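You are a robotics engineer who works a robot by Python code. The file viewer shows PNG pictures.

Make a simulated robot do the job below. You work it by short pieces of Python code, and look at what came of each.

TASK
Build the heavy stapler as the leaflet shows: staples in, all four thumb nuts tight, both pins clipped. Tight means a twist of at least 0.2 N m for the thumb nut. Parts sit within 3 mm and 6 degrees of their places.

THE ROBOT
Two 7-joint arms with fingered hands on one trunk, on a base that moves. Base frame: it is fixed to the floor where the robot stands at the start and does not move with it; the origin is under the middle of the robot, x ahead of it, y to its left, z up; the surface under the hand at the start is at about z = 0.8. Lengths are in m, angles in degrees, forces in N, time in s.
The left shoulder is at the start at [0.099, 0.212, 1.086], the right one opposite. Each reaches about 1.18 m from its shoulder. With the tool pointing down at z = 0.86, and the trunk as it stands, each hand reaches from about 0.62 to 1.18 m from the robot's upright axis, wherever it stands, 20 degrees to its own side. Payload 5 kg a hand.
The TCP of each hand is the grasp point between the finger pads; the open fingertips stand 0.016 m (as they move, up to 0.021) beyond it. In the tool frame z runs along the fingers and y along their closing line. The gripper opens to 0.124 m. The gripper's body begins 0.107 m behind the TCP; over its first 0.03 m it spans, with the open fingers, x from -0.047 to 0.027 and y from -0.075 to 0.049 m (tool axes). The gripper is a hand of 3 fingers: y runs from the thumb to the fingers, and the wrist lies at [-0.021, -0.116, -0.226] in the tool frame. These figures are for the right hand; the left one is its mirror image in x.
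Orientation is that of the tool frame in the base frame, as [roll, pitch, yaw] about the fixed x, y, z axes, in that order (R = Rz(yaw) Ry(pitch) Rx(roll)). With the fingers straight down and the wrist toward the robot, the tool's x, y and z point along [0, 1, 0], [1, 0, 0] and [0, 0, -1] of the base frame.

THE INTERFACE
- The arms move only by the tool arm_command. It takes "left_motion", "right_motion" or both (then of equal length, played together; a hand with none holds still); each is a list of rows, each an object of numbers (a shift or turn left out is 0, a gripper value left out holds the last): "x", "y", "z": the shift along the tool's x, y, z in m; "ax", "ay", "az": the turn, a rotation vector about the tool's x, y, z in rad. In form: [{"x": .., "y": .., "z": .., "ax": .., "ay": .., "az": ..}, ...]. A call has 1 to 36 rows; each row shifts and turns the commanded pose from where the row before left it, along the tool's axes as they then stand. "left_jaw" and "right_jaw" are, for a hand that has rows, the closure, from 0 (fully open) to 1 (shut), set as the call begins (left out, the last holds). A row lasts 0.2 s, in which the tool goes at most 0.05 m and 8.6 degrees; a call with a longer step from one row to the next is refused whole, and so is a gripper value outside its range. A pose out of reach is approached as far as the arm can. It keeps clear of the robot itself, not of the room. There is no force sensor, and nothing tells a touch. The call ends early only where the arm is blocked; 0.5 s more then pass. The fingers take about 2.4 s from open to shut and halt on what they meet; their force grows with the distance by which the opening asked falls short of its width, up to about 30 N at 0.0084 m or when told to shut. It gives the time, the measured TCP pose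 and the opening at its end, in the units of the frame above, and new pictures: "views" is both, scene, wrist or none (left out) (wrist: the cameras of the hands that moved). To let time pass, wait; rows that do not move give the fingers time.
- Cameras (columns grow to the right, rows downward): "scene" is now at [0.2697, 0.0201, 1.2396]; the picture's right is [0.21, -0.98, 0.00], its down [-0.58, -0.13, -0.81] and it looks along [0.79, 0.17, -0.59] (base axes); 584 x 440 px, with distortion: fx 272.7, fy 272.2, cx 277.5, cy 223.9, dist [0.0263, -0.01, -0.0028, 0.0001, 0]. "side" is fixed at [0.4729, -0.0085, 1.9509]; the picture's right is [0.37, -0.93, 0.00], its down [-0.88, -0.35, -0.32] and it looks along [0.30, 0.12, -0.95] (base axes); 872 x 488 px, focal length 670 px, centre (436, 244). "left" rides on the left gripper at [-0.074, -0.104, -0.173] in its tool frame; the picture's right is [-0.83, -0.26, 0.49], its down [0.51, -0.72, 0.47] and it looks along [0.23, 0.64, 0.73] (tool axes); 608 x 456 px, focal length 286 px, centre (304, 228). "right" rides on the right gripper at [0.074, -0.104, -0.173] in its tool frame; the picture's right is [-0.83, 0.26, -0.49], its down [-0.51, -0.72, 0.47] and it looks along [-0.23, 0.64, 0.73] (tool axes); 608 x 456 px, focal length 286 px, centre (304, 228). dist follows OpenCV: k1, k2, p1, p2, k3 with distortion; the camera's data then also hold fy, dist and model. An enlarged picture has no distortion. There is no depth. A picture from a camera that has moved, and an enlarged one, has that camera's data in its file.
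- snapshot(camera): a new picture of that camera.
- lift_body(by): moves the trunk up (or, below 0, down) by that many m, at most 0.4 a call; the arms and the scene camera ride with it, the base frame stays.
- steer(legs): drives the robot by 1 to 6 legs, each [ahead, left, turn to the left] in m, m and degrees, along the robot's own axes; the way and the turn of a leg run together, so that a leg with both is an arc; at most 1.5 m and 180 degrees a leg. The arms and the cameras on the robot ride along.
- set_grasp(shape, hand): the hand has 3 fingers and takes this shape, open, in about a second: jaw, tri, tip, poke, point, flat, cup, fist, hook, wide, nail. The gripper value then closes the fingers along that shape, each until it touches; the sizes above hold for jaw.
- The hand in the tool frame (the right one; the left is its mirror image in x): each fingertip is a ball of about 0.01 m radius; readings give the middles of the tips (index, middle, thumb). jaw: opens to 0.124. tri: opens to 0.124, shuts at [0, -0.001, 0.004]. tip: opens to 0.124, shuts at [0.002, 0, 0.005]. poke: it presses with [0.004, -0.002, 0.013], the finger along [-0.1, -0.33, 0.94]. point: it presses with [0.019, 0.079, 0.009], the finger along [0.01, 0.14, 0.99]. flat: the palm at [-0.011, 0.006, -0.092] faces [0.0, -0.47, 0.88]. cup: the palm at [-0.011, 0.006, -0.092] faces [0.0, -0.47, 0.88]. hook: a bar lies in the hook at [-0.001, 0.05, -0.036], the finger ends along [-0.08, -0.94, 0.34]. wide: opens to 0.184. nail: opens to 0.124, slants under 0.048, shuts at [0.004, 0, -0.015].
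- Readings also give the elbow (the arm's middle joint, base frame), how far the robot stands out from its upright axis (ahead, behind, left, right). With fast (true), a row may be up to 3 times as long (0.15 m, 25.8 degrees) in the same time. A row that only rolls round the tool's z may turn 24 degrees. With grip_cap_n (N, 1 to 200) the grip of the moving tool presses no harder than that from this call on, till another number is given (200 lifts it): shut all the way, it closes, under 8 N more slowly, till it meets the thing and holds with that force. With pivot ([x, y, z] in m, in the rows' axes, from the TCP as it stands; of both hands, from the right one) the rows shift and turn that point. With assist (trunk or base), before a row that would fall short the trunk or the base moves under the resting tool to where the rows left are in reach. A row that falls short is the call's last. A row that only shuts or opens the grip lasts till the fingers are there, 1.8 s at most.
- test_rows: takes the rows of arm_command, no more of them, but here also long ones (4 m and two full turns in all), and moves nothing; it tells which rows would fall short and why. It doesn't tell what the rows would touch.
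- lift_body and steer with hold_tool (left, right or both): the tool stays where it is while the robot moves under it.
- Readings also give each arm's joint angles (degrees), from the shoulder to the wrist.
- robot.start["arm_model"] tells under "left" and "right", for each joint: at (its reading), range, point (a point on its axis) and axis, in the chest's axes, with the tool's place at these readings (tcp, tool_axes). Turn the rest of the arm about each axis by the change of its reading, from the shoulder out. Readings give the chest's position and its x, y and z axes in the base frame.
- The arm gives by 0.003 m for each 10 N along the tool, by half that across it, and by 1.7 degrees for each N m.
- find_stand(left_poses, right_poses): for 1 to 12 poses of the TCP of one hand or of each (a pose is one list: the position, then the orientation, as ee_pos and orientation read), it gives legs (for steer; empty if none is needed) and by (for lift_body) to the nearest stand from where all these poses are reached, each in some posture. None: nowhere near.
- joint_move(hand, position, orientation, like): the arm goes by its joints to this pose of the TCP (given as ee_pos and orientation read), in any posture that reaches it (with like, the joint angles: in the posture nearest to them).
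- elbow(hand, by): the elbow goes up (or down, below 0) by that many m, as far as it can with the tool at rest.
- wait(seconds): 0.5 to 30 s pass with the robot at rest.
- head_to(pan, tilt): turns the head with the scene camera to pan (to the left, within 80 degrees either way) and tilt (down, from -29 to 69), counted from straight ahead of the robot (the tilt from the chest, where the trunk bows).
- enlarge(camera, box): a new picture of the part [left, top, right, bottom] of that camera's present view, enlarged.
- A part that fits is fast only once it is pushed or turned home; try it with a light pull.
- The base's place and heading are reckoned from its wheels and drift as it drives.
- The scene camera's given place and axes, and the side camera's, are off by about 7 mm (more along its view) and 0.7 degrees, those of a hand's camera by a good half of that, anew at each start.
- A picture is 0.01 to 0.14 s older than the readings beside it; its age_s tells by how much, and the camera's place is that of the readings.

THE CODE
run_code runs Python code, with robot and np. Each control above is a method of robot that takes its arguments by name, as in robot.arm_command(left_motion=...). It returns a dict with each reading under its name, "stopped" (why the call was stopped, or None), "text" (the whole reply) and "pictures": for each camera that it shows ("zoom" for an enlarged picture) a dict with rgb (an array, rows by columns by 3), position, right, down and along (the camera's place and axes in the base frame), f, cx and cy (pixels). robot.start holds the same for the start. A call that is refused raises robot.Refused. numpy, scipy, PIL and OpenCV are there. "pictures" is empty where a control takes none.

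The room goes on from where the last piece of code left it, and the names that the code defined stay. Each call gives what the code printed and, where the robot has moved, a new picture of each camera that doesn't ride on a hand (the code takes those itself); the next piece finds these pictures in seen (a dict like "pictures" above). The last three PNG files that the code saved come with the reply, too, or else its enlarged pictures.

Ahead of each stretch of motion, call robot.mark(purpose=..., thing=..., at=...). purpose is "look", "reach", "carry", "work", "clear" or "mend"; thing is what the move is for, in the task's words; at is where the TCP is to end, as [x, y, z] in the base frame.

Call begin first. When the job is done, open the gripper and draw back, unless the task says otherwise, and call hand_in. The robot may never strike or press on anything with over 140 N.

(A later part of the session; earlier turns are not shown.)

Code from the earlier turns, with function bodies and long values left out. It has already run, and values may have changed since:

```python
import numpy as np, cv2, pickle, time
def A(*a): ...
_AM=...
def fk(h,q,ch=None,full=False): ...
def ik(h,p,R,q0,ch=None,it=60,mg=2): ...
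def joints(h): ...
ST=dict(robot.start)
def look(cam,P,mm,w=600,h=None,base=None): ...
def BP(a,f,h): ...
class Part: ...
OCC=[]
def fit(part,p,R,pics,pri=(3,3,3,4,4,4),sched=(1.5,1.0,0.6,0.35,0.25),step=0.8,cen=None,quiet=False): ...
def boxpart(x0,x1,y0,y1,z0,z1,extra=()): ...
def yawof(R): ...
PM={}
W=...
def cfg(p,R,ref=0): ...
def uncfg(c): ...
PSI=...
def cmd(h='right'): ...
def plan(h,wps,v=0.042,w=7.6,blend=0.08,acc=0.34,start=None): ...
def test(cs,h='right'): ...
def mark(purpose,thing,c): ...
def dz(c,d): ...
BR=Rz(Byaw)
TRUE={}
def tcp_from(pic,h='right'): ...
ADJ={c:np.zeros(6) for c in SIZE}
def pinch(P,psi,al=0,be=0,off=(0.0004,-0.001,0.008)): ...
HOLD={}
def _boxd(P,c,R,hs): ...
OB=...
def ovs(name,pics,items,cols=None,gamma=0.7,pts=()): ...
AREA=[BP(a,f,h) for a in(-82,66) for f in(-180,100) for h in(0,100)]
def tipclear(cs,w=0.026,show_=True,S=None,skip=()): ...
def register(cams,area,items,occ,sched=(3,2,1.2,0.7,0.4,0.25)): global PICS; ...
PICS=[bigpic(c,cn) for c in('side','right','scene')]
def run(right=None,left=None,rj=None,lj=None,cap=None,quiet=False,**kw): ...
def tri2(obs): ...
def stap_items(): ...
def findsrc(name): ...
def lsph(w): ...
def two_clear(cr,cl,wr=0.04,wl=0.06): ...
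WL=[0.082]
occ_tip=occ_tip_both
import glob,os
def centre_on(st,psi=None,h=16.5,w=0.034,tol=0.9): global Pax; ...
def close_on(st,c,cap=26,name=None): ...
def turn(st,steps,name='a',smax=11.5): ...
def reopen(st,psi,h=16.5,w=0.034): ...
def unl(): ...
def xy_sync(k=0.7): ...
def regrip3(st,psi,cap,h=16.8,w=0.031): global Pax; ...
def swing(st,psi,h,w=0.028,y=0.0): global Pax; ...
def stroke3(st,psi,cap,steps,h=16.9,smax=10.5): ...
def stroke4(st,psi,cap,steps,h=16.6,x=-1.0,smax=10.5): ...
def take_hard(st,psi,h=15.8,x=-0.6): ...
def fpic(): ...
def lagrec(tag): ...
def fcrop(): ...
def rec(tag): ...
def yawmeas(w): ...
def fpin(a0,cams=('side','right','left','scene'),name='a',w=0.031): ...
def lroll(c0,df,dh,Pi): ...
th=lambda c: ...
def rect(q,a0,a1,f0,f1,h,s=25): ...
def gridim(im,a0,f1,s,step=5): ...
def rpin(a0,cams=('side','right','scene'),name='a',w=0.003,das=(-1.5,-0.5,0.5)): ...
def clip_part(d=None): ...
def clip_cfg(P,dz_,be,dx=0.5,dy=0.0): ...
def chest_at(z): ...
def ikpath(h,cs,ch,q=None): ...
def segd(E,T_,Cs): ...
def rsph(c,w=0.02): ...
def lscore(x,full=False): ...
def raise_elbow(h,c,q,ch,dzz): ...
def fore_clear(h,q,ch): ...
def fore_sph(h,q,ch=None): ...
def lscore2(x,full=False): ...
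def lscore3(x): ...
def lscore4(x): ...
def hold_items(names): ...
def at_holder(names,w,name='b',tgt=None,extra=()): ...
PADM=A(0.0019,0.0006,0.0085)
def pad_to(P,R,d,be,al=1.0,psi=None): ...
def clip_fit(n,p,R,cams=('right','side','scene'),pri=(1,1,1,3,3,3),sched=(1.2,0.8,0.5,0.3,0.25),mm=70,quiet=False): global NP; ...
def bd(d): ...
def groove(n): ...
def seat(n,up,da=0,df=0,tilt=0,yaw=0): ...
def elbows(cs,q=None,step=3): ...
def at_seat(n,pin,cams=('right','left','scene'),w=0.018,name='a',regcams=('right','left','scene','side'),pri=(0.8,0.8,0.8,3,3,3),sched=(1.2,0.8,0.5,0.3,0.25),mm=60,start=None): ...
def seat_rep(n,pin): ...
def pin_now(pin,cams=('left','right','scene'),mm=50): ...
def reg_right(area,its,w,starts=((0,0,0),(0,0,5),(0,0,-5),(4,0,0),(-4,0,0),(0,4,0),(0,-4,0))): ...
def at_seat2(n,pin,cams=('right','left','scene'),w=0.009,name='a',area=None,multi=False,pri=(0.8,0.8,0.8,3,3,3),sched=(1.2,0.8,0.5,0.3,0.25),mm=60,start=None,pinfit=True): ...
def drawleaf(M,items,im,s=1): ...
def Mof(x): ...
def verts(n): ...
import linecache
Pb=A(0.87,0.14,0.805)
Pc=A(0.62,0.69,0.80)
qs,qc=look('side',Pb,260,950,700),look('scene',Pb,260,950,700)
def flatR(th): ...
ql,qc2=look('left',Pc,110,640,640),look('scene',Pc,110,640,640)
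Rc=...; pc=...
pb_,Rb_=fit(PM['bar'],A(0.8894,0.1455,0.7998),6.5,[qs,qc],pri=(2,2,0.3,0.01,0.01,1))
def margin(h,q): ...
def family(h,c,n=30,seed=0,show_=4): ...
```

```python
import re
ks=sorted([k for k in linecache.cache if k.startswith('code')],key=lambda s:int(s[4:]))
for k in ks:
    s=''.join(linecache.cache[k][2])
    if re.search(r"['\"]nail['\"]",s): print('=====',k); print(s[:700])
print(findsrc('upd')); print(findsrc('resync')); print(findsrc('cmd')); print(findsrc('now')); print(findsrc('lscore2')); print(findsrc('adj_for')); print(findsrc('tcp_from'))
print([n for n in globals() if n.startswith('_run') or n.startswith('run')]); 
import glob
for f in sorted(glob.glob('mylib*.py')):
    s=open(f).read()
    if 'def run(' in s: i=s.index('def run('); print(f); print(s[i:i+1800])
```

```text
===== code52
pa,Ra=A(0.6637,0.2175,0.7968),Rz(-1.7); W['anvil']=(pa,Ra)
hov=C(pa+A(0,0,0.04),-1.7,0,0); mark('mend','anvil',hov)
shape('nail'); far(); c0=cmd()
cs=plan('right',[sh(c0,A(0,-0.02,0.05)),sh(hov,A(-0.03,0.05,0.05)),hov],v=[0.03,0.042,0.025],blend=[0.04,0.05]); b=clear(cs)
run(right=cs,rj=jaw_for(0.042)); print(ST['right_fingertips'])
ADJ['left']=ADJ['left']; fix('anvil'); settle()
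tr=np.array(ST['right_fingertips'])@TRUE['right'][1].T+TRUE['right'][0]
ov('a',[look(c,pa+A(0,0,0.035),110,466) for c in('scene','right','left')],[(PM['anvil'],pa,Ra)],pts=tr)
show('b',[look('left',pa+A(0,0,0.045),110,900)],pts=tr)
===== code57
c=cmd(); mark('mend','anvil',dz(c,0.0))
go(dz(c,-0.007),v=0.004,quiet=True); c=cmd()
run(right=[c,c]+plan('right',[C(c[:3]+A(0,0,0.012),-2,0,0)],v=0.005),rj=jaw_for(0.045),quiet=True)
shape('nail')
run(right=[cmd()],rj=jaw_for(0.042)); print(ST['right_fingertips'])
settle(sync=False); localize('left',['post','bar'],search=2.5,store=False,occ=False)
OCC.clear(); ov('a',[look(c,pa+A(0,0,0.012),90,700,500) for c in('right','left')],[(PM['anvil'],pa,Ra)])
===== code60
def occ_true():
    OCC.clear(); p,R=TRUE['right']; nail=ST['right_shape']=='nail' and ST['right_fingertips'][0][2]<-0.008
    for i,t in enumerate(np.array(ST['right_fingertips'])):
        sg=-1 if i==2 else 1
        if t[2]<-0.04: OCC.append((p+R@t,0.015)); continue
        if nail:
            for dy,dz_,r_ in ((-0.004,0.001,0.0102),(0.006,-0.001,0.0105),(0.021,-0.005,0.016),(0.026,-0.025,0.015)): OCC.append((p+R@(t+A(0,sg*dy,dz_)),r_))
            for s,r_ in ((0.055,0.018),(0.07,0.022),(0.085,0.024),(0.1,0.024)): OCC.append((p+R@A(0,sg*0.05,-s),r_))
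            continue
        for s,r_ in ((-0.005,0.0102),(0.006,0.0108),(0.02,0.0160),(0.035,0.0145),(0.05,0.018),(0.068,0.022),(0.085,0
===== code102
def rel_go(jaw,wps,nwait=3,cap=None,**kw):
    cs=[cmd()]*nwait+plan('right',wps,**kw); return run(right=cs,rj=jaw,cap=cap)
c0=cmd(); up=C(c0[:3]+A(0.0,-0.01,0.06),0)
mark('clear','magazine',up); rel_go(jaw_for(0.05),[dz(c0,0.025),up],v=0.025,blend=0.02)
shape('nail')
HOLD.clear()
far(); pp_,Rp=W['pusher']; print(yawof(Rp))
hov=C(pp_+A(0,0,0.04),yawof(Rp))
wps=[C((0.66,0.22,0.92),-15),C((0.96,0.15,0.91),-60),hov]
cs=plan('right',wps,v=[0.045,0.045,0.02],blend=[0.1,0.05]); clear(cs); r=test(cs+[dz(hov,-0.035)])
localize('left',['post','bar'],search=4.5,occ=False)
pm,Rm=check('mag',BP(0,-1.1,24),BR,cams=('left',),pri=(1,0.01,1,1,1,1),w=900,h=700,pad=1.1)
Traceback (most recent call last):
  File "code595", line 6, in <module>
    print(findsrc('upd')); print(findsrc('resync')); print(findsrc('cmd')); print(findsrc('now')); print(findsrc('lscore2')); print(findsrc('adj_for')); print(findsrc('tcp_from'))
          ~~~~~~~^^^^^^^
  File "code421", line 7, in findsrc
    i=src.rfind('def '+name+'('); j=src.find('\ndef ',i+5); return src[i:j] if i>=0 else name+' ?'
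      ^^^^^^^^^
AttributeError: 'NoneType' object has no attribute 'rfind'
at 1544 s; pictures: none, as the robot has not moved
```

```python
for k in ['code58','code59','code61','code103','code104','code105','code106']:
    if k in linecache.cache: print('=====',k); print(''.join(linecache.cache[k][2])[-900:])
for n in ['resync','cmd','now','adj_for','tcp_from','toRaw']:
    try: print(findsrc(n))
    except Exception as e: print(n,'?')
import glob
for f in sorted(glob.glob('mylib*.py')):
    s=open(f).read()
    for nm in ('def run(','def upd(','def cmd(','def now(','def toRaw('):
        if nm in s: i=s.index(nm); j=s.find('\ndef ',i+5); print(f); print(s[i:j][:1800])
```

```text
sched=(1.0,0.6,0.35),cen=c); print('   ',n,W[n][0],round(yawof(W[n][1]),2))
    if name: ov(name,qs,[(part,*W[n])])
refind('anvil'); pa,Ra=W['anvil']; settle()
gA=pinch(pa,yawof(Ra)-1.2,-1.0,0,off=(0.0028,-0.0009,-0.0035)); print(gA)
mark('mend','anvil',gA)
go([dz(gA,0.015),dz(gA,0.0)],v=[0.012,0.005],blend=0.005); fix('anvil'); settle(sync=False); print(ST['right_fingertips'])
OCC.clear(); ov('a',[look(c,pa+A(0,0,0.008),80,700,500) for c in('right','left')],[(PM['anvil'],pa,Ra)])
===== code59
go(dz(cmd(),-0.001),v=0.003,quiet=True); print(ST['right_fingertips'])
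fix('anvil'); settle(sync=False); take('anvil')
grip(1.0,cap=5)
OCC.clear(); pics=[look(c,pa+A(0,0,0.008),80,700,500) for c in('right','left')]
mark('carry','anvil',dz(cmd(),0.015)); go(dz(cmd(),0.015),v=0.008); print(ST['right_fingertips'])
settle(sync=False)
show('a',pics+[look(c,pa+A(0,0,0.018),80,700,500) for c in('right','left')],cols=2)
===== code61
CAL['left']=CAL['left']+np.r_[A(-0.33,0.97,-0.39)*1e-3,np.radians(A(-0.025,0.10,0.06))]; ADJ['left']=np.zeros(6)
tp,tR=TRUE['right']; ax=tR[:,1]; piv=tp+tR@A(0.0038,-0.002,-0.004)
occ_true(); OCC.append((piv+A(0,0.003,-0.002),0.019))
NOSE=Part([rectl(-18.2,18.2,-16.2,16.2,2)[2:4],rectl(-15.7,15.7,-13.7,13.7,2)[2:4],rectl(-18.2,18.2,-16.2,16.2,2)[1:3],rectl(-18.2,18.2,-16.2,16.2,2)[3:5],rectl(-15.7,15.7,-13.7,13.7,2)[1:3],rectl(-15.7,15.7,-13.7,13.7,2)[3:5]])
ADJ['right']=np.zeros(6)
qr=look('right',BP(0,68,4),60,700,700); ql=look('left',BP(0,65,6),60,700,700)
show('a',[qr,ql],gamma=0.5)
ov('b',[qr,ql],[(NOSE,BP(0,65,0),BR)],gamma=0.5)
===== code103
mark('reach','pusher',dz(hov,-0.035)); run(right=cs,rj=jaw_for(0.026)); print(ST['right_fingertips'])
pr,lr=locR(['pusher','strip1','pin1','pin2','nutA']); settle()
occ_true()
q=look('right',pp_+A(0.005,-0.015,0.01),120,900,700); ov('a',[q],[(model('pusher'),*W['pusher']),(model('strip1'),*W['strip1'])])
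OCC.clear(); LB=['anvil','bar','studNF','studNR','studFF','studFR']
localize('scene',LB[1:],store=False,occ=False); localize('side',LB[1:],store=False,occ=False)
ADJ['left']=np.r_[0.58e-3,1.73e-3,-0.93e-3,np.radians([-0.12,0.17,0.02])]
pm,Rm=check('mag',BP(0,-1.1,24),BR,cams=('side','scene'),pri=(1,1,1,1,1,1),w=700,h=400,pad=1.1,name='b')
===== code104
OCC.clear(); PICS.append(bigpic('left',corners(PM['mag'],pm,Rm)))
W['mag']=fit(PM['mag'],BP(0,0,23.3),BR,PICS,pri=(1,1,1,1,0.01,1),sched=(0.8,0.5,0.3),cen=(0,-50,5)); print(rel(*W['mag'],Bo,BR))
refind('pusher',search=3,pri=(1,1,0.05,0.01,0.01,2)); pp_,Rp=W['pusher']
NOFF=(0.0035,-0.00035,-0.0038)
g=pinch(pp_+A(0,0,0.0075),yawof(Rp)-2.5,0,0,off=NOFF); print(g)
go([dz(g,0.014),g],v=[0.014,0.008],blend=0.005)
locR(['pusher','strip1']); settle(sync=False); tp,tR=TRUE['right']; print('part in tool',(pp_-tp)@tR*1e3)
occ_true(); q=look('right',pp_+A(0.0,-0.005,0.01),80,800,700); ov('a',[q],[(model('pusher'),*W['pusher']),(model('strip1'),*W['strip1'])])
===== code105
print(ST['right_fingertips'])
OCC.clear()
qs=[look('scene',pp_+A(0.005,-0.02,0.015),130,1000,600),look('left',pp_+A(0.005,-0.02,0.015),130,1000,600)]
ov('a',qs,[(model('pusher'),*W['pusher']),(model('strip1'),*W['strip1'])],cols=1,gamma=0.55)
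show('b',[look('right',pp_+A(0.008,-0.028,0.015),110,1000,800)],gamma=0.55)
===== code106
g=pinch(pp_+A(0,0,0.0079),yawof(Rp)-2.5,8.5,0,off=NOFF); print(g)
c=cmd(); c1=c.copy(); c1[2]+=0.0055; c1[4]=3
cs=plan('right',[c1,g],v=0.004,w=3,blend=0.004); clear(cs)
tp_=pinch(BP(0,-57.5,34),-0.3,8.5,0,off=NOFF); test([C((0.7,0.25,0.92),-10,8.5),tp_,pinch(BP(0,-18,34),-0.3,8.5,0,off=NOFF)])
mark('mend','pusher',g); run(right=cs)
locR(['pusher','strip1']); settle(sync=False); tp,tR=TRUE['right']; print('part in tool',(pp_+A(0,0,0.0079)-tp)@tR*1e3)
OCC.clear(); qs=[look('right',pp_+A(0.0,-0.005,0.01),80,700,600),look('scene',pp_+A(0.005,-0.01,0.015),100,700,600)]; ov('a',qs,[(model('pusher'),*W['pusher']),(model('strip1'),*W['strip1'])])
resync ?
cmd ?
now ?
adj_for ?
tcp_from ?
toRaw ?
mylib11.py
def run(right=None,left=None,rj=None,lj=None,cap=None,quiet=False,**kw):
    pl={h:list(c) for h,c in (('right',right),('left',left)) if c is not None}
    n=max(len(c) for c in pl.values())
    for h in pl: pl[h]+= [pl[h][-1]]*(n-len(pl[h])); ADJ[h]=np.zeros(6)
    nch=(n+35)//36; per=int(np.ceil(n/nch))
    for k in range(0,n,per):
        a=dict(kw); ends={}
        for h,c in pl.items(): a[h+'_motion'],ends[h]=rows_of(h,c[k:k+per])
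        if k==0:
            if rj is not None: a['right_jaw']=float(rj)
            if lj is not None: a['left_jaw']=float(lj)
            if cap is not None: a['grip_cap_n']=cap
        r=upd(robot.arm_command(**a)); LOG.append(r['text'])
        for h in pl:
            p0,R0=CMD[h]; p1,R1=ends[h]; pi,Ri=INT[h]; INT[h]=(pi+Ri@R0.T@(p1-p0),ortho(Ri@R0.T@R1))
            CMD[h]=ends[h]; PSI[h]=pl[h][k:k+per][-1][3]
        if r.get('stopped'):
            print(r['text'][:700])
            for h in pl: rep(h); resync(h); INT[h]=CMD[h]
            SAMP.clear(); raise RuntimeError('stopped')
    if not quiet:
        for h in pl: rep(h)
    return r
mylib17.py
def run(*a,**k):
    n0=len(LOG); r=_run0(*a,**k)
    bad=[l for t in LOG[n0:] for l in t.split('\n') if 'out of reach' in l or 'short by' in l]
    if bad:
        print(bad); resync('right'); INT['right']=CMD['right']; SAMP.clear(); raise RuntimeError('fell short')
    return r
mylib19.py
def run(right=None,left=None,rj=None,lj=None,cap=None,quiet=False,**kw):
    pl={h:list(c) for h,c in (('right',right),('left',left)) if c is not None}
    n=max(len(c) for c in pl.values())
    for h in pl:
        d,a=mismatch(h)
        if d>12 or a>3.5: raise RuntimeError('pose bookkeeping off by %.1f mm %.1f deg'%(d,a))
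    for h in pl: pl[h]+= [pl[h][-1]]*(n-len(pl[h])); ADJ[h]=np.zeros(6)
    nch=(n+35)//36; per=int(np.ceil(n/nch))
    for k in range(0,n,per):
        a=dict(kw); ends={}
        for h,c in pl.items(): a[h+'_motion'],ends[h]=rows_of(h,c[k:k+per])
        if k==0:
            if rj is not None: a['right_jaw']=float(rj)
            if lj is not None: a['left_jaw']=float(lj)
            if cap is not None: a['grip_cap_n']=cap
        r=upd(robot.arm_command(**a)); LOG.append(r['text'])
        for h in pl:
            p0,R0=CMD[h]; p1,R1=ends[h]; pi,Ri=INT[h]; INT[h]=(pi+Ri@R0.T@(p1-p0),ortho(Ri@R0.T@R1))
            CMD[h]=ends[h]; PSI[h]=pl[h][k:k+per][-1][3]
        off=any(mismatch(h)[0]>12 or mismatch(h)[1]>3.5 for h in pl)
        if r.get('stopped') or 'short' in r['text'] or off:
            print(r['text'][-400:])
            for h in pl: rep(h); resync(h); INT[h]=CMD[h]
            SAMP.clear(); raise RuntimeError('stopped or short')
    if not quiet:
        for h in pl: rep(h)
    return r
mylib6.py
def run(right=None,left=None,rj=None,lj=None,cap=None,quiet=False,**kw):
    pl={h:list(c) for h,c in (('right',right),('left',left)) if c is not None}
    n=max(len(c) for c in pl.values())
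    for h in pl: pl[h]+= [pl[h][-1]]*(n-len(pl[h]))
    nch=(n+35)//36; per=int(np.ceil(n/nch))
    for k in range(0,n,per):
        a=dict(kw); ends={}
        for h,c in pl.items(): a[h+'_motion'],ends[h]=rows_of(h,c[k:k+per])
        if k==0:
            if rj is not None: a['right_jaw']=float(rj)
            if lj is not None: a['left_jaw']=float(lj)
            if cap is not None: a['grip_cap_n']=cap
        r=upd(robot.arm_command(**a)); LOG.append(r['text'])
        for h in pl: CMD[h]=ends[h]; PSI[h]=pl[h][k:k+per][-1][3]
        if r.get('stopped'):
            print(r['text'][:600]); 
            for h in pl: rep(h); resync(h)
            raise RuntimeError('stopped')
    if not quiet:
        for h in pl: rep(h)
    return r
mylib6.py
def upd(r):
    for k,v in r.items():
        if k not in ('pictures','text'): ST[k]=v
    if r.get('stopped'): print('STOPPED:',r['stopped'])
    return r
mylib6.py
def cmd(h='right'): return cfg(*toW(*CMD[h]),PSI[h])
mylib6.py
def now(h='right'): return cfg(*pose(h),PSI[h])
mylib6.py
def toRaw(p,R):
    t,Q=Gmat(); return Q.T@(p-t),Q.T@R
at 1544 s; pictures: none, as the robot has not moved
```

```python
HOLD.clear(); c0=cmd(); PSI['right']=c0[3]
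RW=A(0.80,-0.17,0.95,13,0,-20)
cs=plan('right',[dz(c0,0.012),dz(c0,0.05),A(0.62,0.36,1.0,5,3,-5),A(0.72,0.08,0.99,10,0,-12),RW],v=[0.008,0.025,0.042,0.042,0.035],blend=[0.004,0.035,0.08,0.08])
qe=elbows(cs,step=5); bb=tipclear(cs[3:],0.001,show_=False); print({k:v for k,v in bb.items() if v[0]<60},len(cs),two_clear(cs,[cmd('left')],0.001,0.056)); r=test(cs)
assert 'every row' in r['text'] and bb['leaflet'][0]>25
mark('clear','front clip',RW); run(right=cs); print(np.round(ST['right_elbow'],3) if 'right_elbow' in ST else ST.keys())
```

```text
0 [0.57 0.55 0.92] elb [0.58 0.11 1.19] [ 132  -11  -94  104   58 -100  110] {'table': 0.282, 'tray': 0.281, 'leaflet': 0.253, 'lever': 0.168}
5 [0.59 0.46 0.98] elb [0.59 0.02 1.22] [ 136    0  -89  112   63 -101  105] {'table': 0.334, 'tray': 0.306, 'leaflet': 0.274, 'lever': 0.216}
10 [0.65 0.27 1.  ] elb [ 0.56 -0.18  1.22] [137  25 -89 124  64 -96  88] {'table': 0.348, 'tray': 0.309, 'leaflet': 0.303, 'lever': 0.244}
15 [0.72 0.08 0.99] elb [ 0.47 -0.34  1.2 ] [136  47 -92 124  62 -86  64] {'table': 0.325, 'tray': 0.293, 'leaflet': 0.344, 'lever': 0.286}
20 [ 0.77 -0.08  0.96] elb [ 0.38 -0.41  1.17] [135  61 -95 119  59 -76  44] {'table': 0.307, 'tray': 0.283, 'leaflet': 0.433, 'lever': 0.36}
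24 [ 0.8  -0.17  0.95] elb [ 0.35 -0.44  1.16] [134  66 -97 113  58 -70  33] {'table': 0.293, 'tray': 0.291, 'leaflet': 0.495, 'lever': 0.416}
{'plates': (46.6, 'th tip', 0), 'pin1': (51.1, 'th tip', 0), 'lever': (50.2, 'th tip', 0)} 25 (0.076, 'ix dip', 'ix dip', 0)
25 rows: every row is in reach
right fingertips at the last pose, as now bent (base frame): [[0.809, -0.168, 0.946], [0.796, -0.16, 1.023], [0.796, -0.173, 0.949]]
right at [ 0.8064 -0.1706  0.9497] [ 13.    0.2 -20. ] err mm/deg [ 6.4 -0.6 -0.3  0.   0.2 -0. ] w 0.0000 q [134  66 -97 113  58 -70  33] elb [ 0.35 -0.44  1.17] t 1549.1
[ 0.346 -0.438  1.165]
at 1549 s; pictures: scene, side
```

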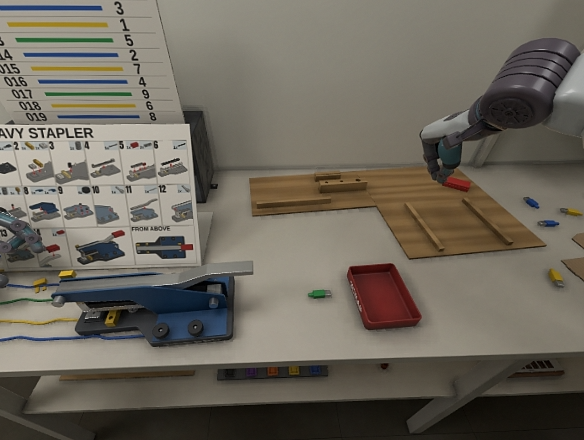

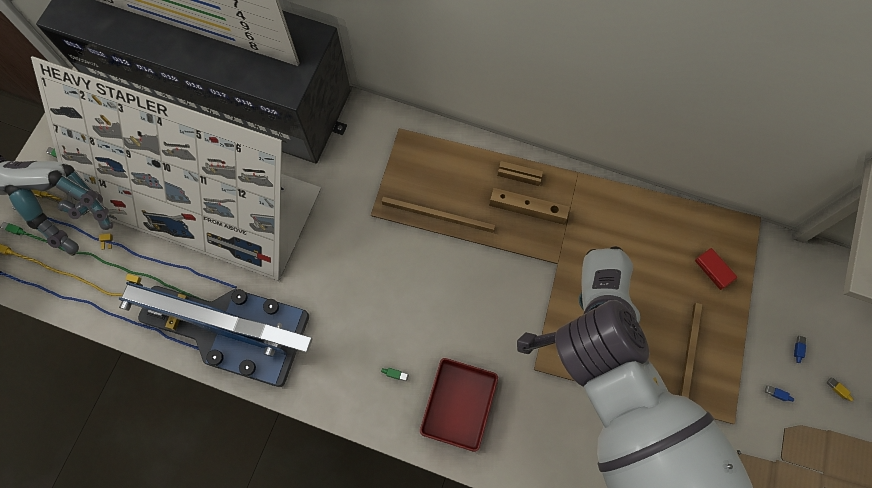

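```python
print(findsrc('pin_now')); print(findsrc('groove'))
its=stap_items()+[(PM['pin'],*W['pin1']),(PM['pin'],*W['pin2']),(PM['clip'],*W['clip2'])]
WL[0]=0.056; register(('left','scene'),AREA,its,lambda:occ_tip(0.001)); WL[0]=0
TRUE['left']=tcp_from(PICS[0]); print('left true-cmd',np.round((cfg(*TRUE['left'],-42)-cmd('left'))*A(1e3,1e3,1e3,1,1,1),1))
OCC.clear()
pin_now('pin2',cams=('left','scene','side')); pin_now('pin1',cams=('left','scene','side'))
W['clip2']=fit(PM['clip'],*W['clip2'],[look(c,W['clip2'][0],60,700) for c in('left','scene','side')],pri=(1,1,1,3,3,3),cen=(0,0,-8),step=0.4); seat_rep('clip2','pin1')
pc,Rc=fit(PM['clip'],*W['clip1'],[look(c,Pc,70,700) for c in('left','scene','side')],pri=(2,2,2,2,2,6),cen=(0,0,-8),step=0.4); W['clip1']=(pc,Rc); print(np.round(pc,4),np.degrees(np.arctan2(Rc[1,2],Rc[0,2])))
ovs('a',[look(c,Pc,70,480,480) for c in('left','scene','side')]+[look('left',BP(*groove('pin2')),50,480,480)]+[look(c,W['clip2'][0],60,480,480) for c in('left','scene','side')]+[look('side',BP(*groove('pin2')),50,480,480)],[(PM['clip'],pc,Rc),(PM['clip'],*W['clip2']),(PM['pin'],*W['pin2'])],cols=4)
```

```text
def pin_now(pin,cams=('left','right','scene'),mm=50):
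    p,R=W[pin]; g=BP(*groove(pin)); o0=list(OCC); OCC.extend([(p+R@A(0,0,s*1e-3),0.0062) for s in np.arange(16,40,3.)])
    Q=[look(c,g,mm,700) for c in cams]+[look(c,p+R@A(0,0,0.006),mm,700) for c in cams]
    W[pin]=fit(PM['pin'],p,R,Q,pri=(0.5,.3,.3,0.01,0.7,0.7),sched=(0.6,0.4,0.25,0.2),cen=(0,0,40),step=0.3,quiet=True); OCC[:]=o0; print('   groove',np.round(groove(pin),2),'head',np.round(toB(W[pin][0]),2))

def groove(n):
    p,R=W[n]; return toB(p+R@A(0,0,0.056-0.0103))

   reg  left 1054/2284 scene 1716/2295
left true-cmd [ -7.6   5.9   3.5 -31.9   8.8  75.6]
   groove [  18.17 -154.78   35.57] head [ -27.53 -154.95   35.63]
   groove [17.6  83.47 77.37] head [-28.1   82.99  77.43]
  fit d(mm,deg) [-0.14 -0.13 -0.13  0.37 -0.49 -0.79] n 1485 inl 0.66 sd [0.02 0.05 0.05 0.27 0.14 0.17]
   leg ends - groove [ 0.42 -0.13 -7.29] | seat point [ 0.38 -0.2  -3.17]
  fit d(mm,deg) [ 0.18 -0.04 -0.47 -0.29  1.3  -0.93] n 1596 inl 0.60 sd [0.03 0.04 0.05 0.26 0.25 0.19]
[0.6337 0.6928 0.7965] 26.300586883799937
at 1549 s; pictures: a.png
```

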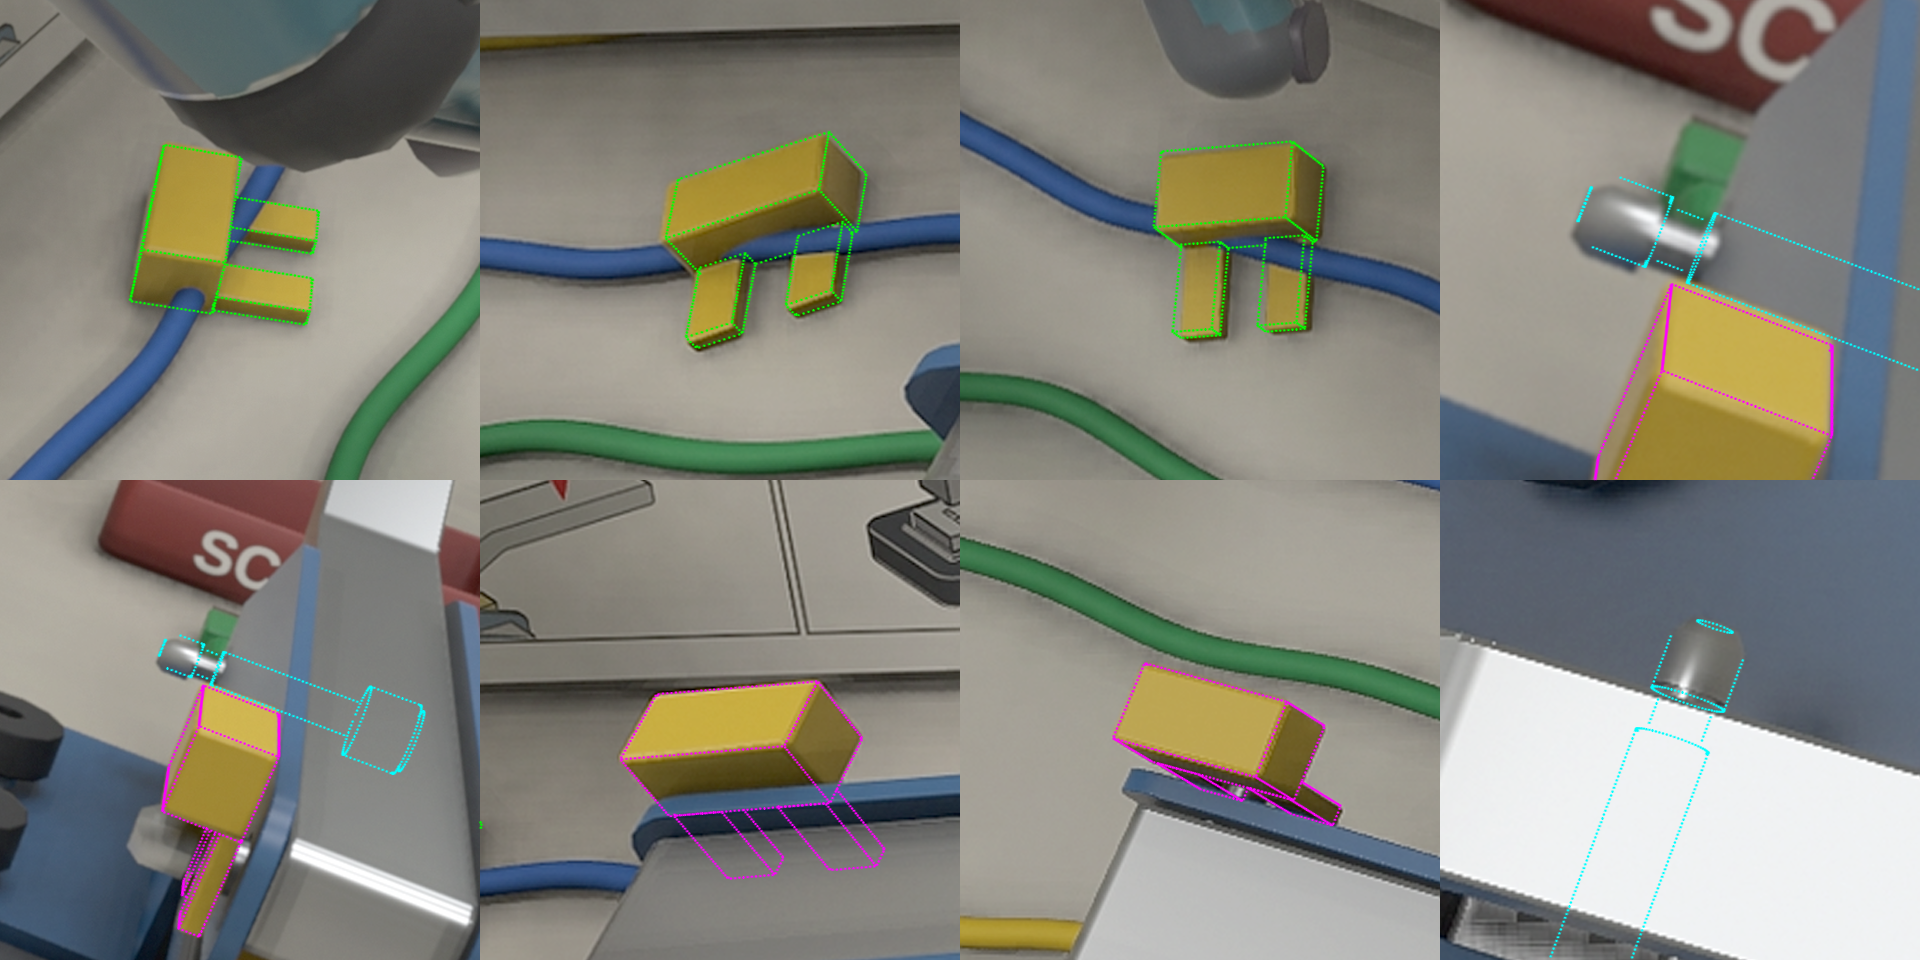

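```python
def libsrc(nm):
    out=None
    for f in sorted(glob.glob('mylib*.py'),key=lambda s:int(re.sub(r'\D','',s) or 0)):
        s=open(f).read()
        if nm in s: i=s.rindex(nm); j=s.find('\ndef ',i+5); out=(f,s[i:j if j>0 else None][:2500])
    return out
for nm in ('def tcp_from(','def adj_for(','class Pic','def pose(','def mismatch(','def resync(','def snap('):
    o=libsrc(nm); print(o[0] if o else None); print(o[1] if o else '')
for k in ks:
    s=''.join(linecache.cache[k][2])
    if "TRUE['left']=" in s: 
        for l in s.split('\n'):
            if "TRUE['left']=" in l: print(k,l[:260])
```

```text
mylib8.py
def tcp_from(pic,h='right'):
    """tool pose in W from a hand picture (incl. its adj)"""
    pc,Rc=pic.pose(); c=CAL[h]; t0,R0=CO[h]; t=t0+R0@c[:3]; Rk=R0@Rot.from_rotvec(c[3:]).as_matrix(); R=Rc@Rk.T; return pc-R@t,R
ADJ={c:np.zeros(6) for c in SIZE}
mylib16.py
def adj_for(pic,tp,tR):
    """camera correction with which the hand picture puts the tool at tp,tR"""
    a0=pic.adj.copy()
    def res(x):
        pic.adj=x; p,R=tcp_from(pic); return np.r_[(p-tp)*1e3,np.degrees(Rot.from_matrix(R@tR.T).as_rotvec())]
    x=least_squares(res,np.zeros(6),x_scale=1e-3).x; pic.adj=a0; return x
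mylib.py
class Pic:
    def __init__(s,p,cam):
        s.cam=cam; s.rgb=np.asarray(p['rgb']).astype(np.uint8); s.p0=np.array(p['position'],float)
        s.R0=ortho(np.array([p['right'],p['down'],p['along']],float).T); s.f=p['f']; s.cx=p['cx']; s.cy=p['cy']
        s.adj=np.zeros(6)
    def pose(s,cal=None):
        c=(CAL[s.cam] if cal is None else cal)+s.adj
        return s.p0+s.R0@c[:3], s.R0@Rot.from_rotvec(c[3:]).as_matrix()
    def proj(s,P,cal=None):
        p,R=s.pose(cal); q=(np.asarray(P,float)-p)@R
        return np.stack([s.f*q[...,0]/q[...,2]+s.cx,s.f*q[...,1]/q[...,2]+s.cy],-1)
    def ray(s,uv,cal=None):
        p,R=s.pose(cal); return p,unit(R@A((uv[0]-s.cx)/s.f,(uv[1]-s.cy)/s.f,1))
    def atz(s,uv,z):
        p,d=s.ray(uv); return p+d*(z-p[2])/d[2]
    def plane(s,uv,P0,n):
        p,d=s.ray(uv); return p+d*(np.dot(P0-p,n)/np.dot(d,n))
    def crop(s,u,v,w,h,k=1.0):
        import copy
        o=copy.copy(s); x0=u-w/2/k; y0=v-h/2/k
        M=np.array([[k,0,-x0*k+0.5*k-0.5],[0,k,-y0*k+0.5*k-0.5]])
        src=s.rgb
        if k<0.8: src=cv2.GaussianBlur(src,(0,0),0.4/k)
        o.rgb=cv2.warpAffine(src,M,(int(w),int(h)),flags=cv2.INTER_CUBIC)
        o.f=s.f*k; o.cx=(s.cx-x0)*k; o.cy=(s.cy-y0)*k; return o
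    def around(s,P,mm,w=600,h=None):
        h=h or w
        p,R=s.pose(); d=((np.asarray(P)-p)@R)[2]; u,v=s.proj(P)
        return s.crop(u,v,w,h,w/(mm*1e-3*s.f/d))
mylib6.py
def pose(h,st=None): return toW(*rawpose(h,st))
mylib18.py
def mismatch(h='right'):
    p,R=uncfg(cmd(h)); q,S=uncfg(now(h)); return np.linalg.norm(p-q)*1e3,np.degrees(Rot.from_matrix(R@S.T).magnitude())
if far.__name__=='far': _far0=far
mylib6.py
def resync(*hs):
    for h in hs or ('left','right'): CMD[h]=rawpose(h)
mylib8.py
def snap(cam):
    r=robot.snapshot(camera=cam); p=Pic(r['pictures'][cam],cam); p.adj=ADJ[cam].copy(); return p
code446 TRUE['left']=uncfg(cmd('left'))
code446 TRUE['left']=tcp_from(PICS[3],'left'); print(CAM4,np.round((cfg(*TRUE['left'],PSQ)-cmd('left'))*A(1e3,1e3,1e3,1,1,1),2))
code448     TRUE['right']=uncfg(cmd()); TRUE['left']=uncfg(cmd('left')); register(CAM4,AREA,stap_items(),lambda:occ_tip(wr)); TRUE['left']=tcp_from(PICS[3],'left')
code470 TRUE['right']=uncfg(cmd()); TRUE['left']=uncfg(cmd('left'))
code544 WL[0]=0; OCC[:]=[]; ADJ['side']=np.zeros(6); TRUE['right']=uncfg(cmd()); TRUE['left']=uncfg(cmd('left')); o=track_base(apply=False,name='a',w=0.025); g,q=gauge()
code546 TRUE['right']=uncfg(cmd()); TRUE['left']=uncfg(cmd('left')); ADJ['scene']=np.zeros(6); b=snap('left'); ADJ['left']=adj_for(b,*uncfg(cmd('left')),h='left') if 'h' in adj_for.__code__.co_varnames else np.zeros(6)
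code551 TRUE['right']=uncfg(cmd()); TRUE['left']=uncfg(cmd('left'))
at 1549 s; pictures: none, as the robot has not moved
```

```python
TRUE['left']=tcp_from(PICS[0],'left'); print('left true-cmd',np.round((cfg(*TRUE['left'],-42)-cmd('left'))*A(1e3,1e3,1e3,1,1,1),1))
OB['stapler']=(BP(0,-55,48),BR,A(0.03,0.175,0.06))
def lelbows(cs,q=None,step=3,h='left'):
    q=joints(h) if q is None else q; worst={}
    for k,c in enumerate(cs):
        q,e=ik(h,*uncfg(c),q); P=fk(h,q,None,True)[2]; el,wr,sh_=P[3],P[5],P[1]
        S=[(wr+(el-wr)*s,r) for s,r in((0,0.06),(0.15,0.05),(0.3,0.078),(0.45,0.08),(0.6,0.055),(0.8,0.055),(1,0.08))]+[(el+(sh_-el)*s,0.07) for s in(0.2,0.4)]
        d={n:round(float(min(_boxd(X,*OB[n])-r for X,r in S)),3) for n in('table','leaflet','stapler','tray')}
        for n in d: worst[n]=min(worst.get(n,9),d[n])
        if k%step==0 or k==len(cs)-1: print(k,np.round(c[:3],2),np.round(c[3:]),'elb',el.round(2),np.round(q).astype(int),margin(h,q),round(e,3),d)
    print('   worst',worst); return q
LOFF=A(-0.0035,-0.00035,-0.003)
def lpick(p,R,up=0): 
    th=np.degrees(np.arctan2(R[1,2],R[0,2])); return pinch(p+R@A(-2,0,-6)*1e-3+A(0,0,up),th-90+2.5,0,0,off=LOFF)
LV0=cmd('left').copy(); LH=lpick(pc,Rc,0.028); print(LH)
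cs1=plan('left',[A(0.615,0.685,0.875,-54,8,-20),LH],v=[0.03,0.015],blend=0.03)
q=lelbows(cs1); print(tipclear(cs1,0.06,show_=False,S=lsph(0.06))['leaflet'],tipclear(cs1[:3],0.124,show_=False,S=lsph(0.124)))
PB=pb_+Rb_@A(0,-0.055,0.016); print(PB)
LB_=pinch(PB+A(0,0,0.02),12,0,0,off=LOFF)
cs2=plan('left',[dz(LH,0.06),A(0.62,0.58,0.975,-45,0,0),A(0.68,0.30,0.975,-10,0,0),A(0.85,0.12,0.90,10,0,0),LB_],v=[0.02,0.04,0.042,0.042,0.02],blend=[0.05,0.1,0.1,0.05],start=LH)
q2=lelbows(cs2,q); print({k:v for k,v in tipclear(cs2,0.03,show_=False,S=lsph(0.03)).items() if v[0]<70},two_clear([cmd()],cs2,0.02,0.03))
```

```text
left true-cmd [ 1.   6.5 -0.5 -0.1 -0.5 -0.3]
[  0.6315   0.6915   0.8197 -61.1994   0.       0.    ]
0 [0.61 0.67 0.89] [-42.  22. -54.] elb [0.21 0.8  0.86] [ 45  54  10  84 129 -99 -26] 16 0.0 {'table': 0.035, 'leaflet': 0.098, 'stapler': 0.209, 'tray': 0.641}
3 [0.61 0.68 0.88] [-48.  15. -38.] elb [0.21 0.82 0.88] [ 44  58  10  89 120 -96 -30] 19 0.0 {'table': 0.078, 'leaflet': 0.109, 'stapler': 0.212, 'tray': 0.657}
6 [0.62 0.69 0.87] [-54.   7. -19.] elb [0.19 0.83 0.91] [ 42  62  11  98 108 -93 -37] 22 0.0 {'table': 0.119, 'leaflet': 0.121, 'stapler': 0.207, 'tray': 0.673}
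9 [0.63 0.69 0.83] [-60.   2.  -4.] elb [0.18 0.84 0.91] [ 39  62  11 104  97 -88 -46] 27 0.0 {'table': 0.115, 'leaflet': 0.117, 'stapler': 0.181, 'tray': 0.677}
11 [0.63 0.69 0.82] [-61.   0.   0.] elb [0.17 0.84 0.91] [ 37  62  11 105  94 -86 -48] 29 0.0 {'table': 0.112, 'leaflet': 0.117, 'stapler': 0.173, 'tray': 0.678}
   worst {'table': 0.035, 'leaflet': 0.098, 'stapler': 0.173, 'tray': 0.641}
(5.1, 'ix tip', 11) {'plates': (99.0, 'ix tip', 0), 'leaflet': (28.1, 'mi mcp', 0), 'flange': (199.9, 'ix tip', 2), 'pinholder': (602.1, 'ix dip', 2), 'clips': (635.2, 'ix dip', 2), 'wall': (363.4, 'mi mcp', 0), 'pin1': (88.6, 'ix tip', 1), 'nutB': (296.7, 'ix tip', 2), 'nutC': (250.5, 'ix tip', 2), 'nutA': (258.8, 'ix tip', 2), 'nutD': (204.6, 'ix tip', 2), 'lever': (102.8, 'ix tip', 1), 'handle': (259.9, 'ix tip', 0), 'pin2': (300.3, 'ix tip', 2), 'pin2h': (311.3, 'ix tip', 1)}
[0.8942 0.0899 0.8165]
0 [0.63 0.69 0.83] [-61.   0.   0.] elb [0.18 0.84 0.91] [ 38  62  11 105  94 -86 -48] 29 0.0 {'table': 0.117, 'leaflet': 0.12, 'stapler': 0.175, 'tray': 0.678}
3 [0.63 0.68 0.88] [-60.   0.   0.] elb [0.19 0.85 0.93] [ 41  65  12 108  96 -88 -42] 27 0.0 {'table': 0.157, 'leaflet': 0.151, 'stapler': 0.19, 'tray': 0.683}
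6 [0.62 0.6  0.95] [-48.   0.   0.] elb [0.21 0.85 0.96] [ 49  68   6 119  92 -84 -17] 25 0.0 {'table': 0.209, 'leaflet': 0.212, 'stapler': 0.183, 'tray': 0.684}
9 [0.64 0.48 0.98] [-33.   0.   0.] elb [0.29 0.83 0.96] [ 71  62 -15 129  77 -88  15] 15 0.0 {'table': 0.142, 'leaflet': 0.234, 'stapler': 0.135, 'tray': 0.579}
12 [0.67 0.36 0.97] [-18.   0.   0.] elb [0.42 0.74 0.93] [  86   46  -32  131   57 -102   41] 13 0.0 {'table': 0.061, 'leaflet': 0.194, 'stapler': 0.075, 'tray': 0.465}
15 [0.73 0.25 0.95] [-5.  0.  0.] elb [0.5  0.63 0.92] [  93   30  -45  123   41 -109   55] 6 0.0 {'table': 0.05, 'leaflet': 0.12, 'stapler': -0.03, 'tray': 0.362}
18 [0.81 0.17 0.92] [5. 0. 0.] elb [0.54 0.53 0.93] [  96   19  -53  106   30 -108   61] 7 0.0 {'table': 0.051, 'leaflet': 0.086, 'stapler': -0.074, 'tray': 0.265}
21 [0.86 0.12 0.88] [10.  0.  0.] elb [0.56 0.48 0.93] [  97   12  -56   94   25 -104   64] 11 0.0 {'table': 0.052, 'leaflet': 0.072, 'stapler': -0.072, 'tray': 0.207}
24 [0.89 0.1  0.84] [12.  0.  0.] elb [0.56 0.45 0.92] [ 96   9 -58  86  22 -99  65] 16 0.0 {'table': 0.043, 'leaflet': 0.067, 'stapler': -0.081, 'tray': 0.17}
25 [0.89 0.09 0.83] [12.  0.  0.] elb [0.56 0.45 0.92] [ 96   8 -59  85  22 -98  65] 17 0.0 {'table': 0.043, 'leaflet': 0.067, 'stapler': -0.082, 'tray': 0.166}
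   worst {'table': 0.043, 'leaflet': 0.067, 'stapler': -0.082, 'tray': 0.166}
{'plates': (64.9, 'th tip', 7), 'leaflet': (14.4, 'ix tip', 0), 'pinholder': (15.4, 'ix dip', 25), 'clips': (66.5, 'ix pip', 25), 'pin1': (61.2, 'th tip', 7), 'lever': (69.8, 'th tip', 7)} (0.087, 'palm', 'camera', 25)
at 1549 s; pictures: none, as the robot has not moved
```

```python
OCC.clear(); Pl=A(0.665,0.68,0.80)
Q=[look(c,Pl,130,640,640) for c in('left','scene','side')]
o=OB['leaflet']; print(np.round(o[1],3))
LE=Part([np.array([[-212,sy*152,z],[212,sy*152,z]],float) for sy in(-1,1) for z in(-4,4)],[])
ovs('a',Q,[(LE,o[0],o[1]),(PM['clip'],pc,Rc)],cols=3)
for dzz in (0.2,0.28):
    q3,e=raise_elbow('left',LH,q,None,dzz); print('raised',np.round(q3),e); lelbows(cs2,q3,step=6)
```

```text
[[ 0.034 -0.497  0.867]
 [-0.999 -0.017  0.029]
 [ 0.    -0.868 -0.497]]
raised [ 45.  89. -20. 105. 117. -58. -56.] 0.0
0 [0.63 0.69 0.83] [-61.   0.   0.] elb [0.16 0.89 1.11] [ 46  89 -20 105 117 -59 -56] 39 0.0 {'table': 0.197, 'leaflet': 0.12, 'stapler': 0.195, 'tray': 0.732}
6 [0.62 0.6  0.95] [-48.   0.   0.] elb [0.17 0.89 1.11] [ 50  87  -8 119 104 -64 -20] 25 0.0 {'table': 0.276, 'leaflet': 0.212, 'stapler': 0.222, 'tray': 0.684}
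12 [0.67 0.36 0.97] [-18.   0.   0.] elb [0.41 0.75 0.95] [ 88  48 -36 131  59 -99  43] 13 0.0 {'table': 0.08, 'leaflet': 0.206, 'stapler': 0.088, 'tray': 0.465}
18 [0.81 0.17 0.92] [5. 0. 0.] elb [0.55 0.54 0.94] [  97   20  -55  106   32 -107   63] 8 0.0 {'table': 0.063, 'leaflet': 0.087, 'stapler': -0.061, 'tray': 0.27}
24 [0.89 0.1  0.84] [12.  0.  0.] elb [0.56 0.46 0.93] [ 98  10 -61  86  24 -98  67] 17 0.0 {'table': 0.054, 'leaflet': 0.065, 'stapler': -0.07, 'tray': 0.174}
25 [0.89 0.09 0.83] [12.  0.  0.] elb [0.56 0.45 0.93] [ 97   9 -61  85  24 -97  67] 18 0.0 {'table': 0.053, 'leaflet': 0.065, 'stapler': -0.071, 'tray': 0.17}
   worst {'table': 0.053, 'leaflet': 0.065, 'stapler': -0.071, 'tray': 0.17}
raised [ 178.   89. -155.  105.  119.  -56.  -57.] 0.0
0 [0.63 0.69 0.83] [-61.   0.   0.] elb [0.16 0.89 1.12] [ 168   89 -143  105  118  -57  -57] 2 0.0 {'table': 0.197, 'leaflet': 0.12, 'stapler': 0.195, 'tray': 0.732}
6 [0.62 0.6  0.95] [-48.   0.   0.] elb [0.16 0.89 1.13] [ 168   90 -127  119  106  -61  -21] 2 0.0 {'table': 0.286, 'leaflet': 0.212, 'stapler': 0.222, 'tray': 0.684}
12 [0.67 0.36 0.97] [-18.   0.   0.] elb [0.36 0.8  1.29] [ 164   57 -125  131   73  -55   62] 6 0.0 {'table': 0.345, 'leaflet': 0.23, 'stapler': 0.221, 'tray': 0.465}
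18 [0.81 0.17 0.92] [5. 0. 0.] elb [0.54 0.56 1.31] [ 150   22 -120  106   69  -64   96] 20 0.0 {'table': 0.29, 'leaflet': 0.156, 'stapler': 0.188, 'tray': 0.279}
24 [0.89 0.1  0.84] [12.  0.  0.] elb [0.59 0.45 1.24] [ 140    9 -121   86   69  -64   98] 26 0.0 {'table': 0.21, 'leaflet': 0.112, 'stapler': 0.153, 'tray': 0.203}
25 [0.89 0.09 0.83] [12.  0.  0.] elb [0.59 0.45 1.24] [ 140    8 -121   85   69  -64   98] 26 0.0 {'table': 0.204, 'leaflet': 0.11, 'stapler': 0.151, 'tray': 0.199}
   worst {'table': 0.197, 'leaflet': 0.11, 'stapler': 0.151, 'tray': 0.199}
at 1549 s; pictures: a.png
```

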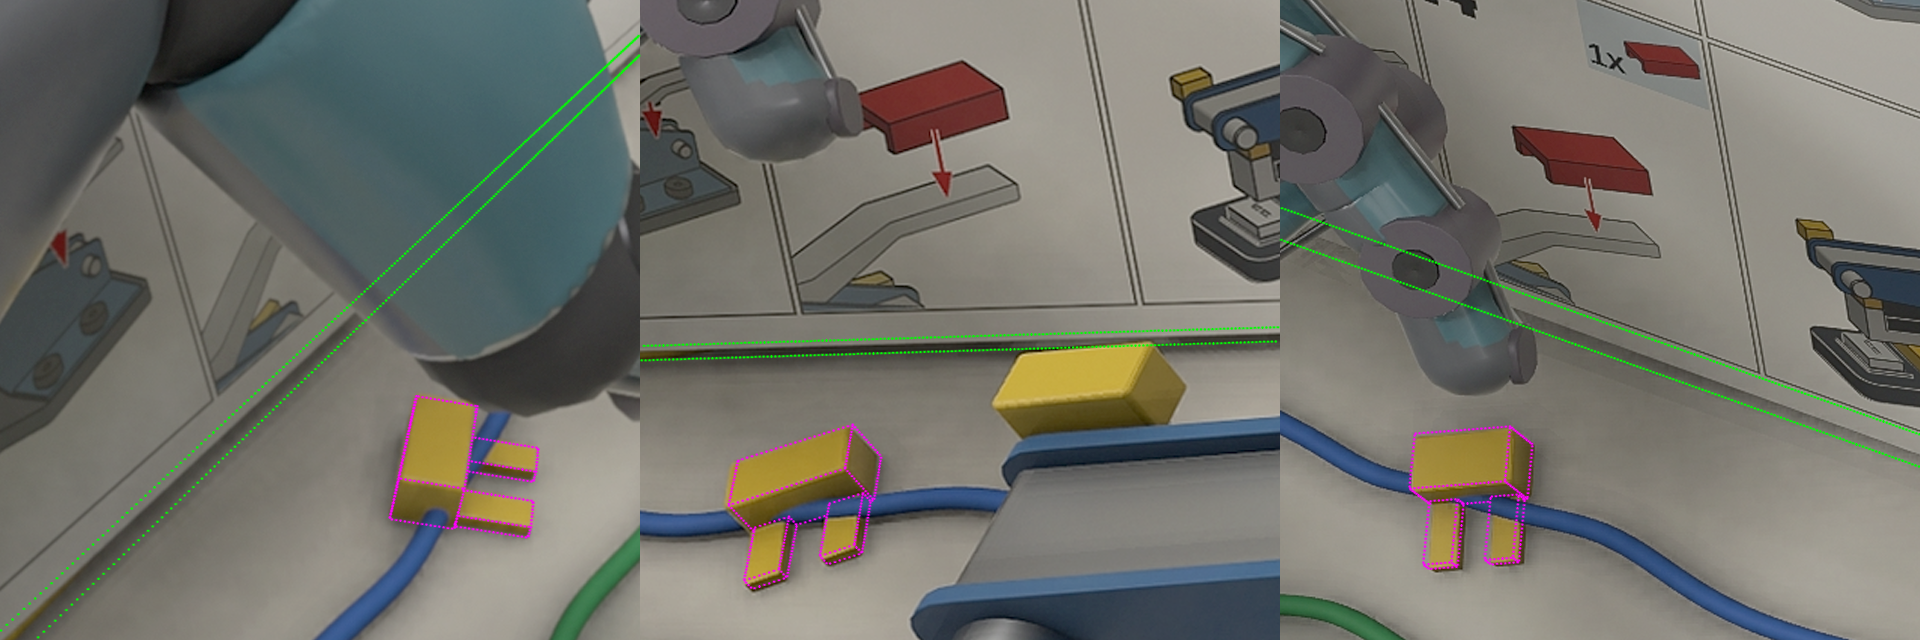

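```python
def nail_sph(w,sg=-1):
    y=w/2*1e3+9.5; z=-15+ (w*1e3)*0.13
    S=[((4,y,z),10,'ix tip'),((5,y+20,z-5),13.5,'ix dip'),((7,y+24,z-22),12,'ix mid'),((8,y+27,-48),14,'ix pip'),((10,46,-68),13,'ix prox'),((12,42,-90),14,'ix mcp'),
       ((-16,38,-42),14,'mi pip'),((-14,8,-36),13,'mi dip'),((-19,40,-66),13,'mi prox'),((-22,42,-90),14,'mi mcp'),
       ((3,-y,z),10.7,'th tip'),((2,-y-20,z-7),14.5,'th ip'),((0,-y-25,-40),12.5,'th prox'),((0,-50,-58),15,'th mcp'),((4,-42,-82),23,'thenar'),((-5,20,-95),33,'palm'),((-5,-30,-122),38,'palm2'),((-20,-75,-165),40,'wrist0'),((-21,-116,-226),60,'wrist'),((74,-104,-173),22,'camera')]
    return [(A(*c)*A(sg,1,1)*1e-3,r*1e-3,n) for c,r,n in S]
def lpick(p,R,up=0,psi=-68): return pinch(p+R@A(-2,0,-6.5)*1e-3+A(0,0,up),psi,0,0,off=LOFF)
LH=lpick(pc,Rc,0.028); print(LH, tipclear([lpick(pc,Rc,0)],0.03,show_=False,S=nail_sph(0.031))['leaflet'])
cs1=plan('left',[A(0.612,0.69,0.875,-58,8,-20),LH],v=[0.03,0.015],blend=0.03)
cs2=plan('left',[dz(LH,0.06),A(0.62,0.58,0.975,-45,0,0),A(0.68,0.30,0.975,-10,0,0),A(0.85,0.12,0.90,10,0,0),LB_],v=[0.02,0.04,0.042,0.042,0.02],blend=[0.05,0.1,0.1,0.05],start=LH)
for dzz in (0.25,0.32,0.4):
    q3,e=raise_elbow('left',cmd('left'),joints('left'),None,dzz); print('raised',dzz,np.round(q3),e,fk('left',q3,None,True)[2][3].round(3)); lelbows(cs1+cs2,q3,step=9)
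```

```text
[  0.6312   0.6909   0.8197 -68.       0.       0.    ] (3.5, 'mi pip', 0)
raised 0.25 [ 66.  81. -44.  83. 163. -82. -51.] 0.0 [0.202 0.878 1.049]
0 [0.61 0.67 0.89] [-43.  22. -54.] elb [0.2  0.88 1.05] [ 65  81 -43  84 162 -81 -50] 2 0.0 {'table': 0.098, 'leaflet': 0.098, 'stapler': 0.249, 'tray': 0.714}
9 [0.63 0.69 0.83] [-66.   2.  -4.] elb [0.18 0.89 1.1 ] [ 70  87 -43 102 122 -65 -61] 42 0.0 {'table': 0.193, 'leaflet': 0.106, 'stapler': 0.208, 'tray': 0.735}
18 [0.62 0.6  0.95] [-50.   0.   0.] elb [0.17 0.89 1.12] [ 78  89 -36 119 106 -62 -22] 25 0.0 {'table': 0.282, 'leaflet': 0.209, 'stapler': 0.223, 'tray': 0.685}
27 [0.73 0.25 0.95] [-5.  0.  0.] elb [0.51 0.66 0.98] [ 100   36  -55  123   47 -103   62] 12 0.0 {'table': 0.105, 'leaflet': 0.144, 'stapler': 0.023, 'tray': 0.362}
36 [0.89 0.1  0.84] [12.  0.  0.] elb [0.57 0.47 0.96] [102  12 -66  86  30 -96  71] 19 0.0 {'table': 0.082, 'leaflet': 0.062, 'stapler': -0.042, 'tray': 0.184}
37 [0.89 0.09 0.83] [12.  0.  0.] elb [0.57 0.47 0.96] [101  11 -67  85  29 -95  71] 20 0.0 {'table': 0.081, 'leaflet': 0.062, 'stapler': -0.043, 'tray': 0.18}
   worst {'table': 0.081, 'leaflet': 0.062, 'stapler': -0.043, 'tray': 0.18}
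raised 0.32 [ 66.  81. -44.  83. 163. -82. -51.] 0.0 [0.202 0.878 1.049]
0 [0.61 0.67 0.89] [-43.  22. -54.] elb [0.2  0.88 1.05] [ 65  81 -43  84 162 -81 -50] 2 0.0 {'table': 0.098, 'leaflet': 0.098, 'stapler': 0.249, 'tray': 0.714}
9 [0.63 0.69 0.83] [-66.   2.  -4.] elb [0.18 0.89 1.1 ] [ 70  87 -43 102 122 -65 -61] 42 0.0 {'table': 0.193, 'leaflet': 0.106, 'stapler': 0.208, 'tray': 0.735}
18 [0.62 0.6  0.95] [-50.   0.   0.] elb [0.17 0.89 1.12] [ 78  89 -36 119 106 -62 -22] 25 0.0 {'table': 0.282, 'leaflet': 0.209, 'stapler': 0.223, 'tray': 0.685}
27 [0.73 0.25 0.95] [-5.  0.  0.] elb [0.51 0.66 0.98] [ 100   36  -55  123   47 -103   62] 12 0.0 {'table': 0.105, 'leaflet': 0.144, 'stapler': 0.023, 'tray': 0.362}
36 [0.89 0.1  0.84] [12.  0.  0.] elb [0.57 0.47 0.96] [102  12 -66  86  30 -96  71] 19 0.0 {'table': 0.082, 'leaflet': 0.062, 'stapler': -0.042, 'tray': 0.184}
37 [0.89 0.09 0.83] [12.  0.  0.] elb [0.57 0.47 0.96] [101  11 -67  85  29 -95  71] 20 0.0 {'table': 0.081, 'leaflet': 0.062, 'stapler': -0.043, 'tray': 0.18}
   worst {'table': 0.081, 'leaflet': 0.062, 'stapler': -0.043, 'tray': 0.18}
raised 0.4 [ 66.  81. -44.  83. 163. -82. -51.] 0.0 [0.202 0.878 1.049]
0 [0.61 0.67 0.89] [-43.  22. -54.] elb [0.2  0.88 1.05] [ 65  81 -43  84 162 -81 -50] 2 0.0 {'table': 0.098, 'leaflet': 0.098, 'stapler': 0.249, 'tray': 0.714}
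9 [0.63 0.69 0.83] [-66.   2.  -4.] elb [0.18 0.89 1.1 ] [ 70  87 -43 102 122 -65 -61] 42 0.0 {'table': 0.193, 'leaflet': 0.106, 'stapler': 0.208, 'tray': 0.735}
18 [0.62 0.6  0.95] [-50.   0.   0.] elb [0.17 0.89 1.12] [ 78  89 -36 119 106 -62 -22] 25 0.0 {'table': 0.282, 'leaflet': 0.209, 'stapler': 0.223, 'tray': 0.685}
27 [0.73 0.25 0.95] [-5.  0.  0.] elb [0.51 0.66 0.98] [ 100   36  -55  123   47 -103   62] 12 0.0 {'table': 0.105, 'leaflet': 0.144, 'stapler': 0.023, 'tray': 0.362}
36 [0.89 0.1  0.84] [12.  0.  0.] elb [0.57 0.47 0.96] [102  12 -66  86  30 -96  71] 19 0.0 {'table': 0.082, 'leaflet': 0.062, 'stapler': -0.042, 'tray': 0.184}
37 [0.89 0.09 0.83] [12.  0.  0.] elb [0.57 0.47 0.96] [101  11 -67  85  29 -95  71] 20 0.0 {'table': 0.081, 'leaflet': 0.062, 'stapler': -0.043, 'tray': 0.18}
   worst {'table': 0.081, 'leaflet': 0.062, 'stapler': -0.043, 'tray': 0.18}
at 1549 s; pictures: none, as the robot has not moved
```

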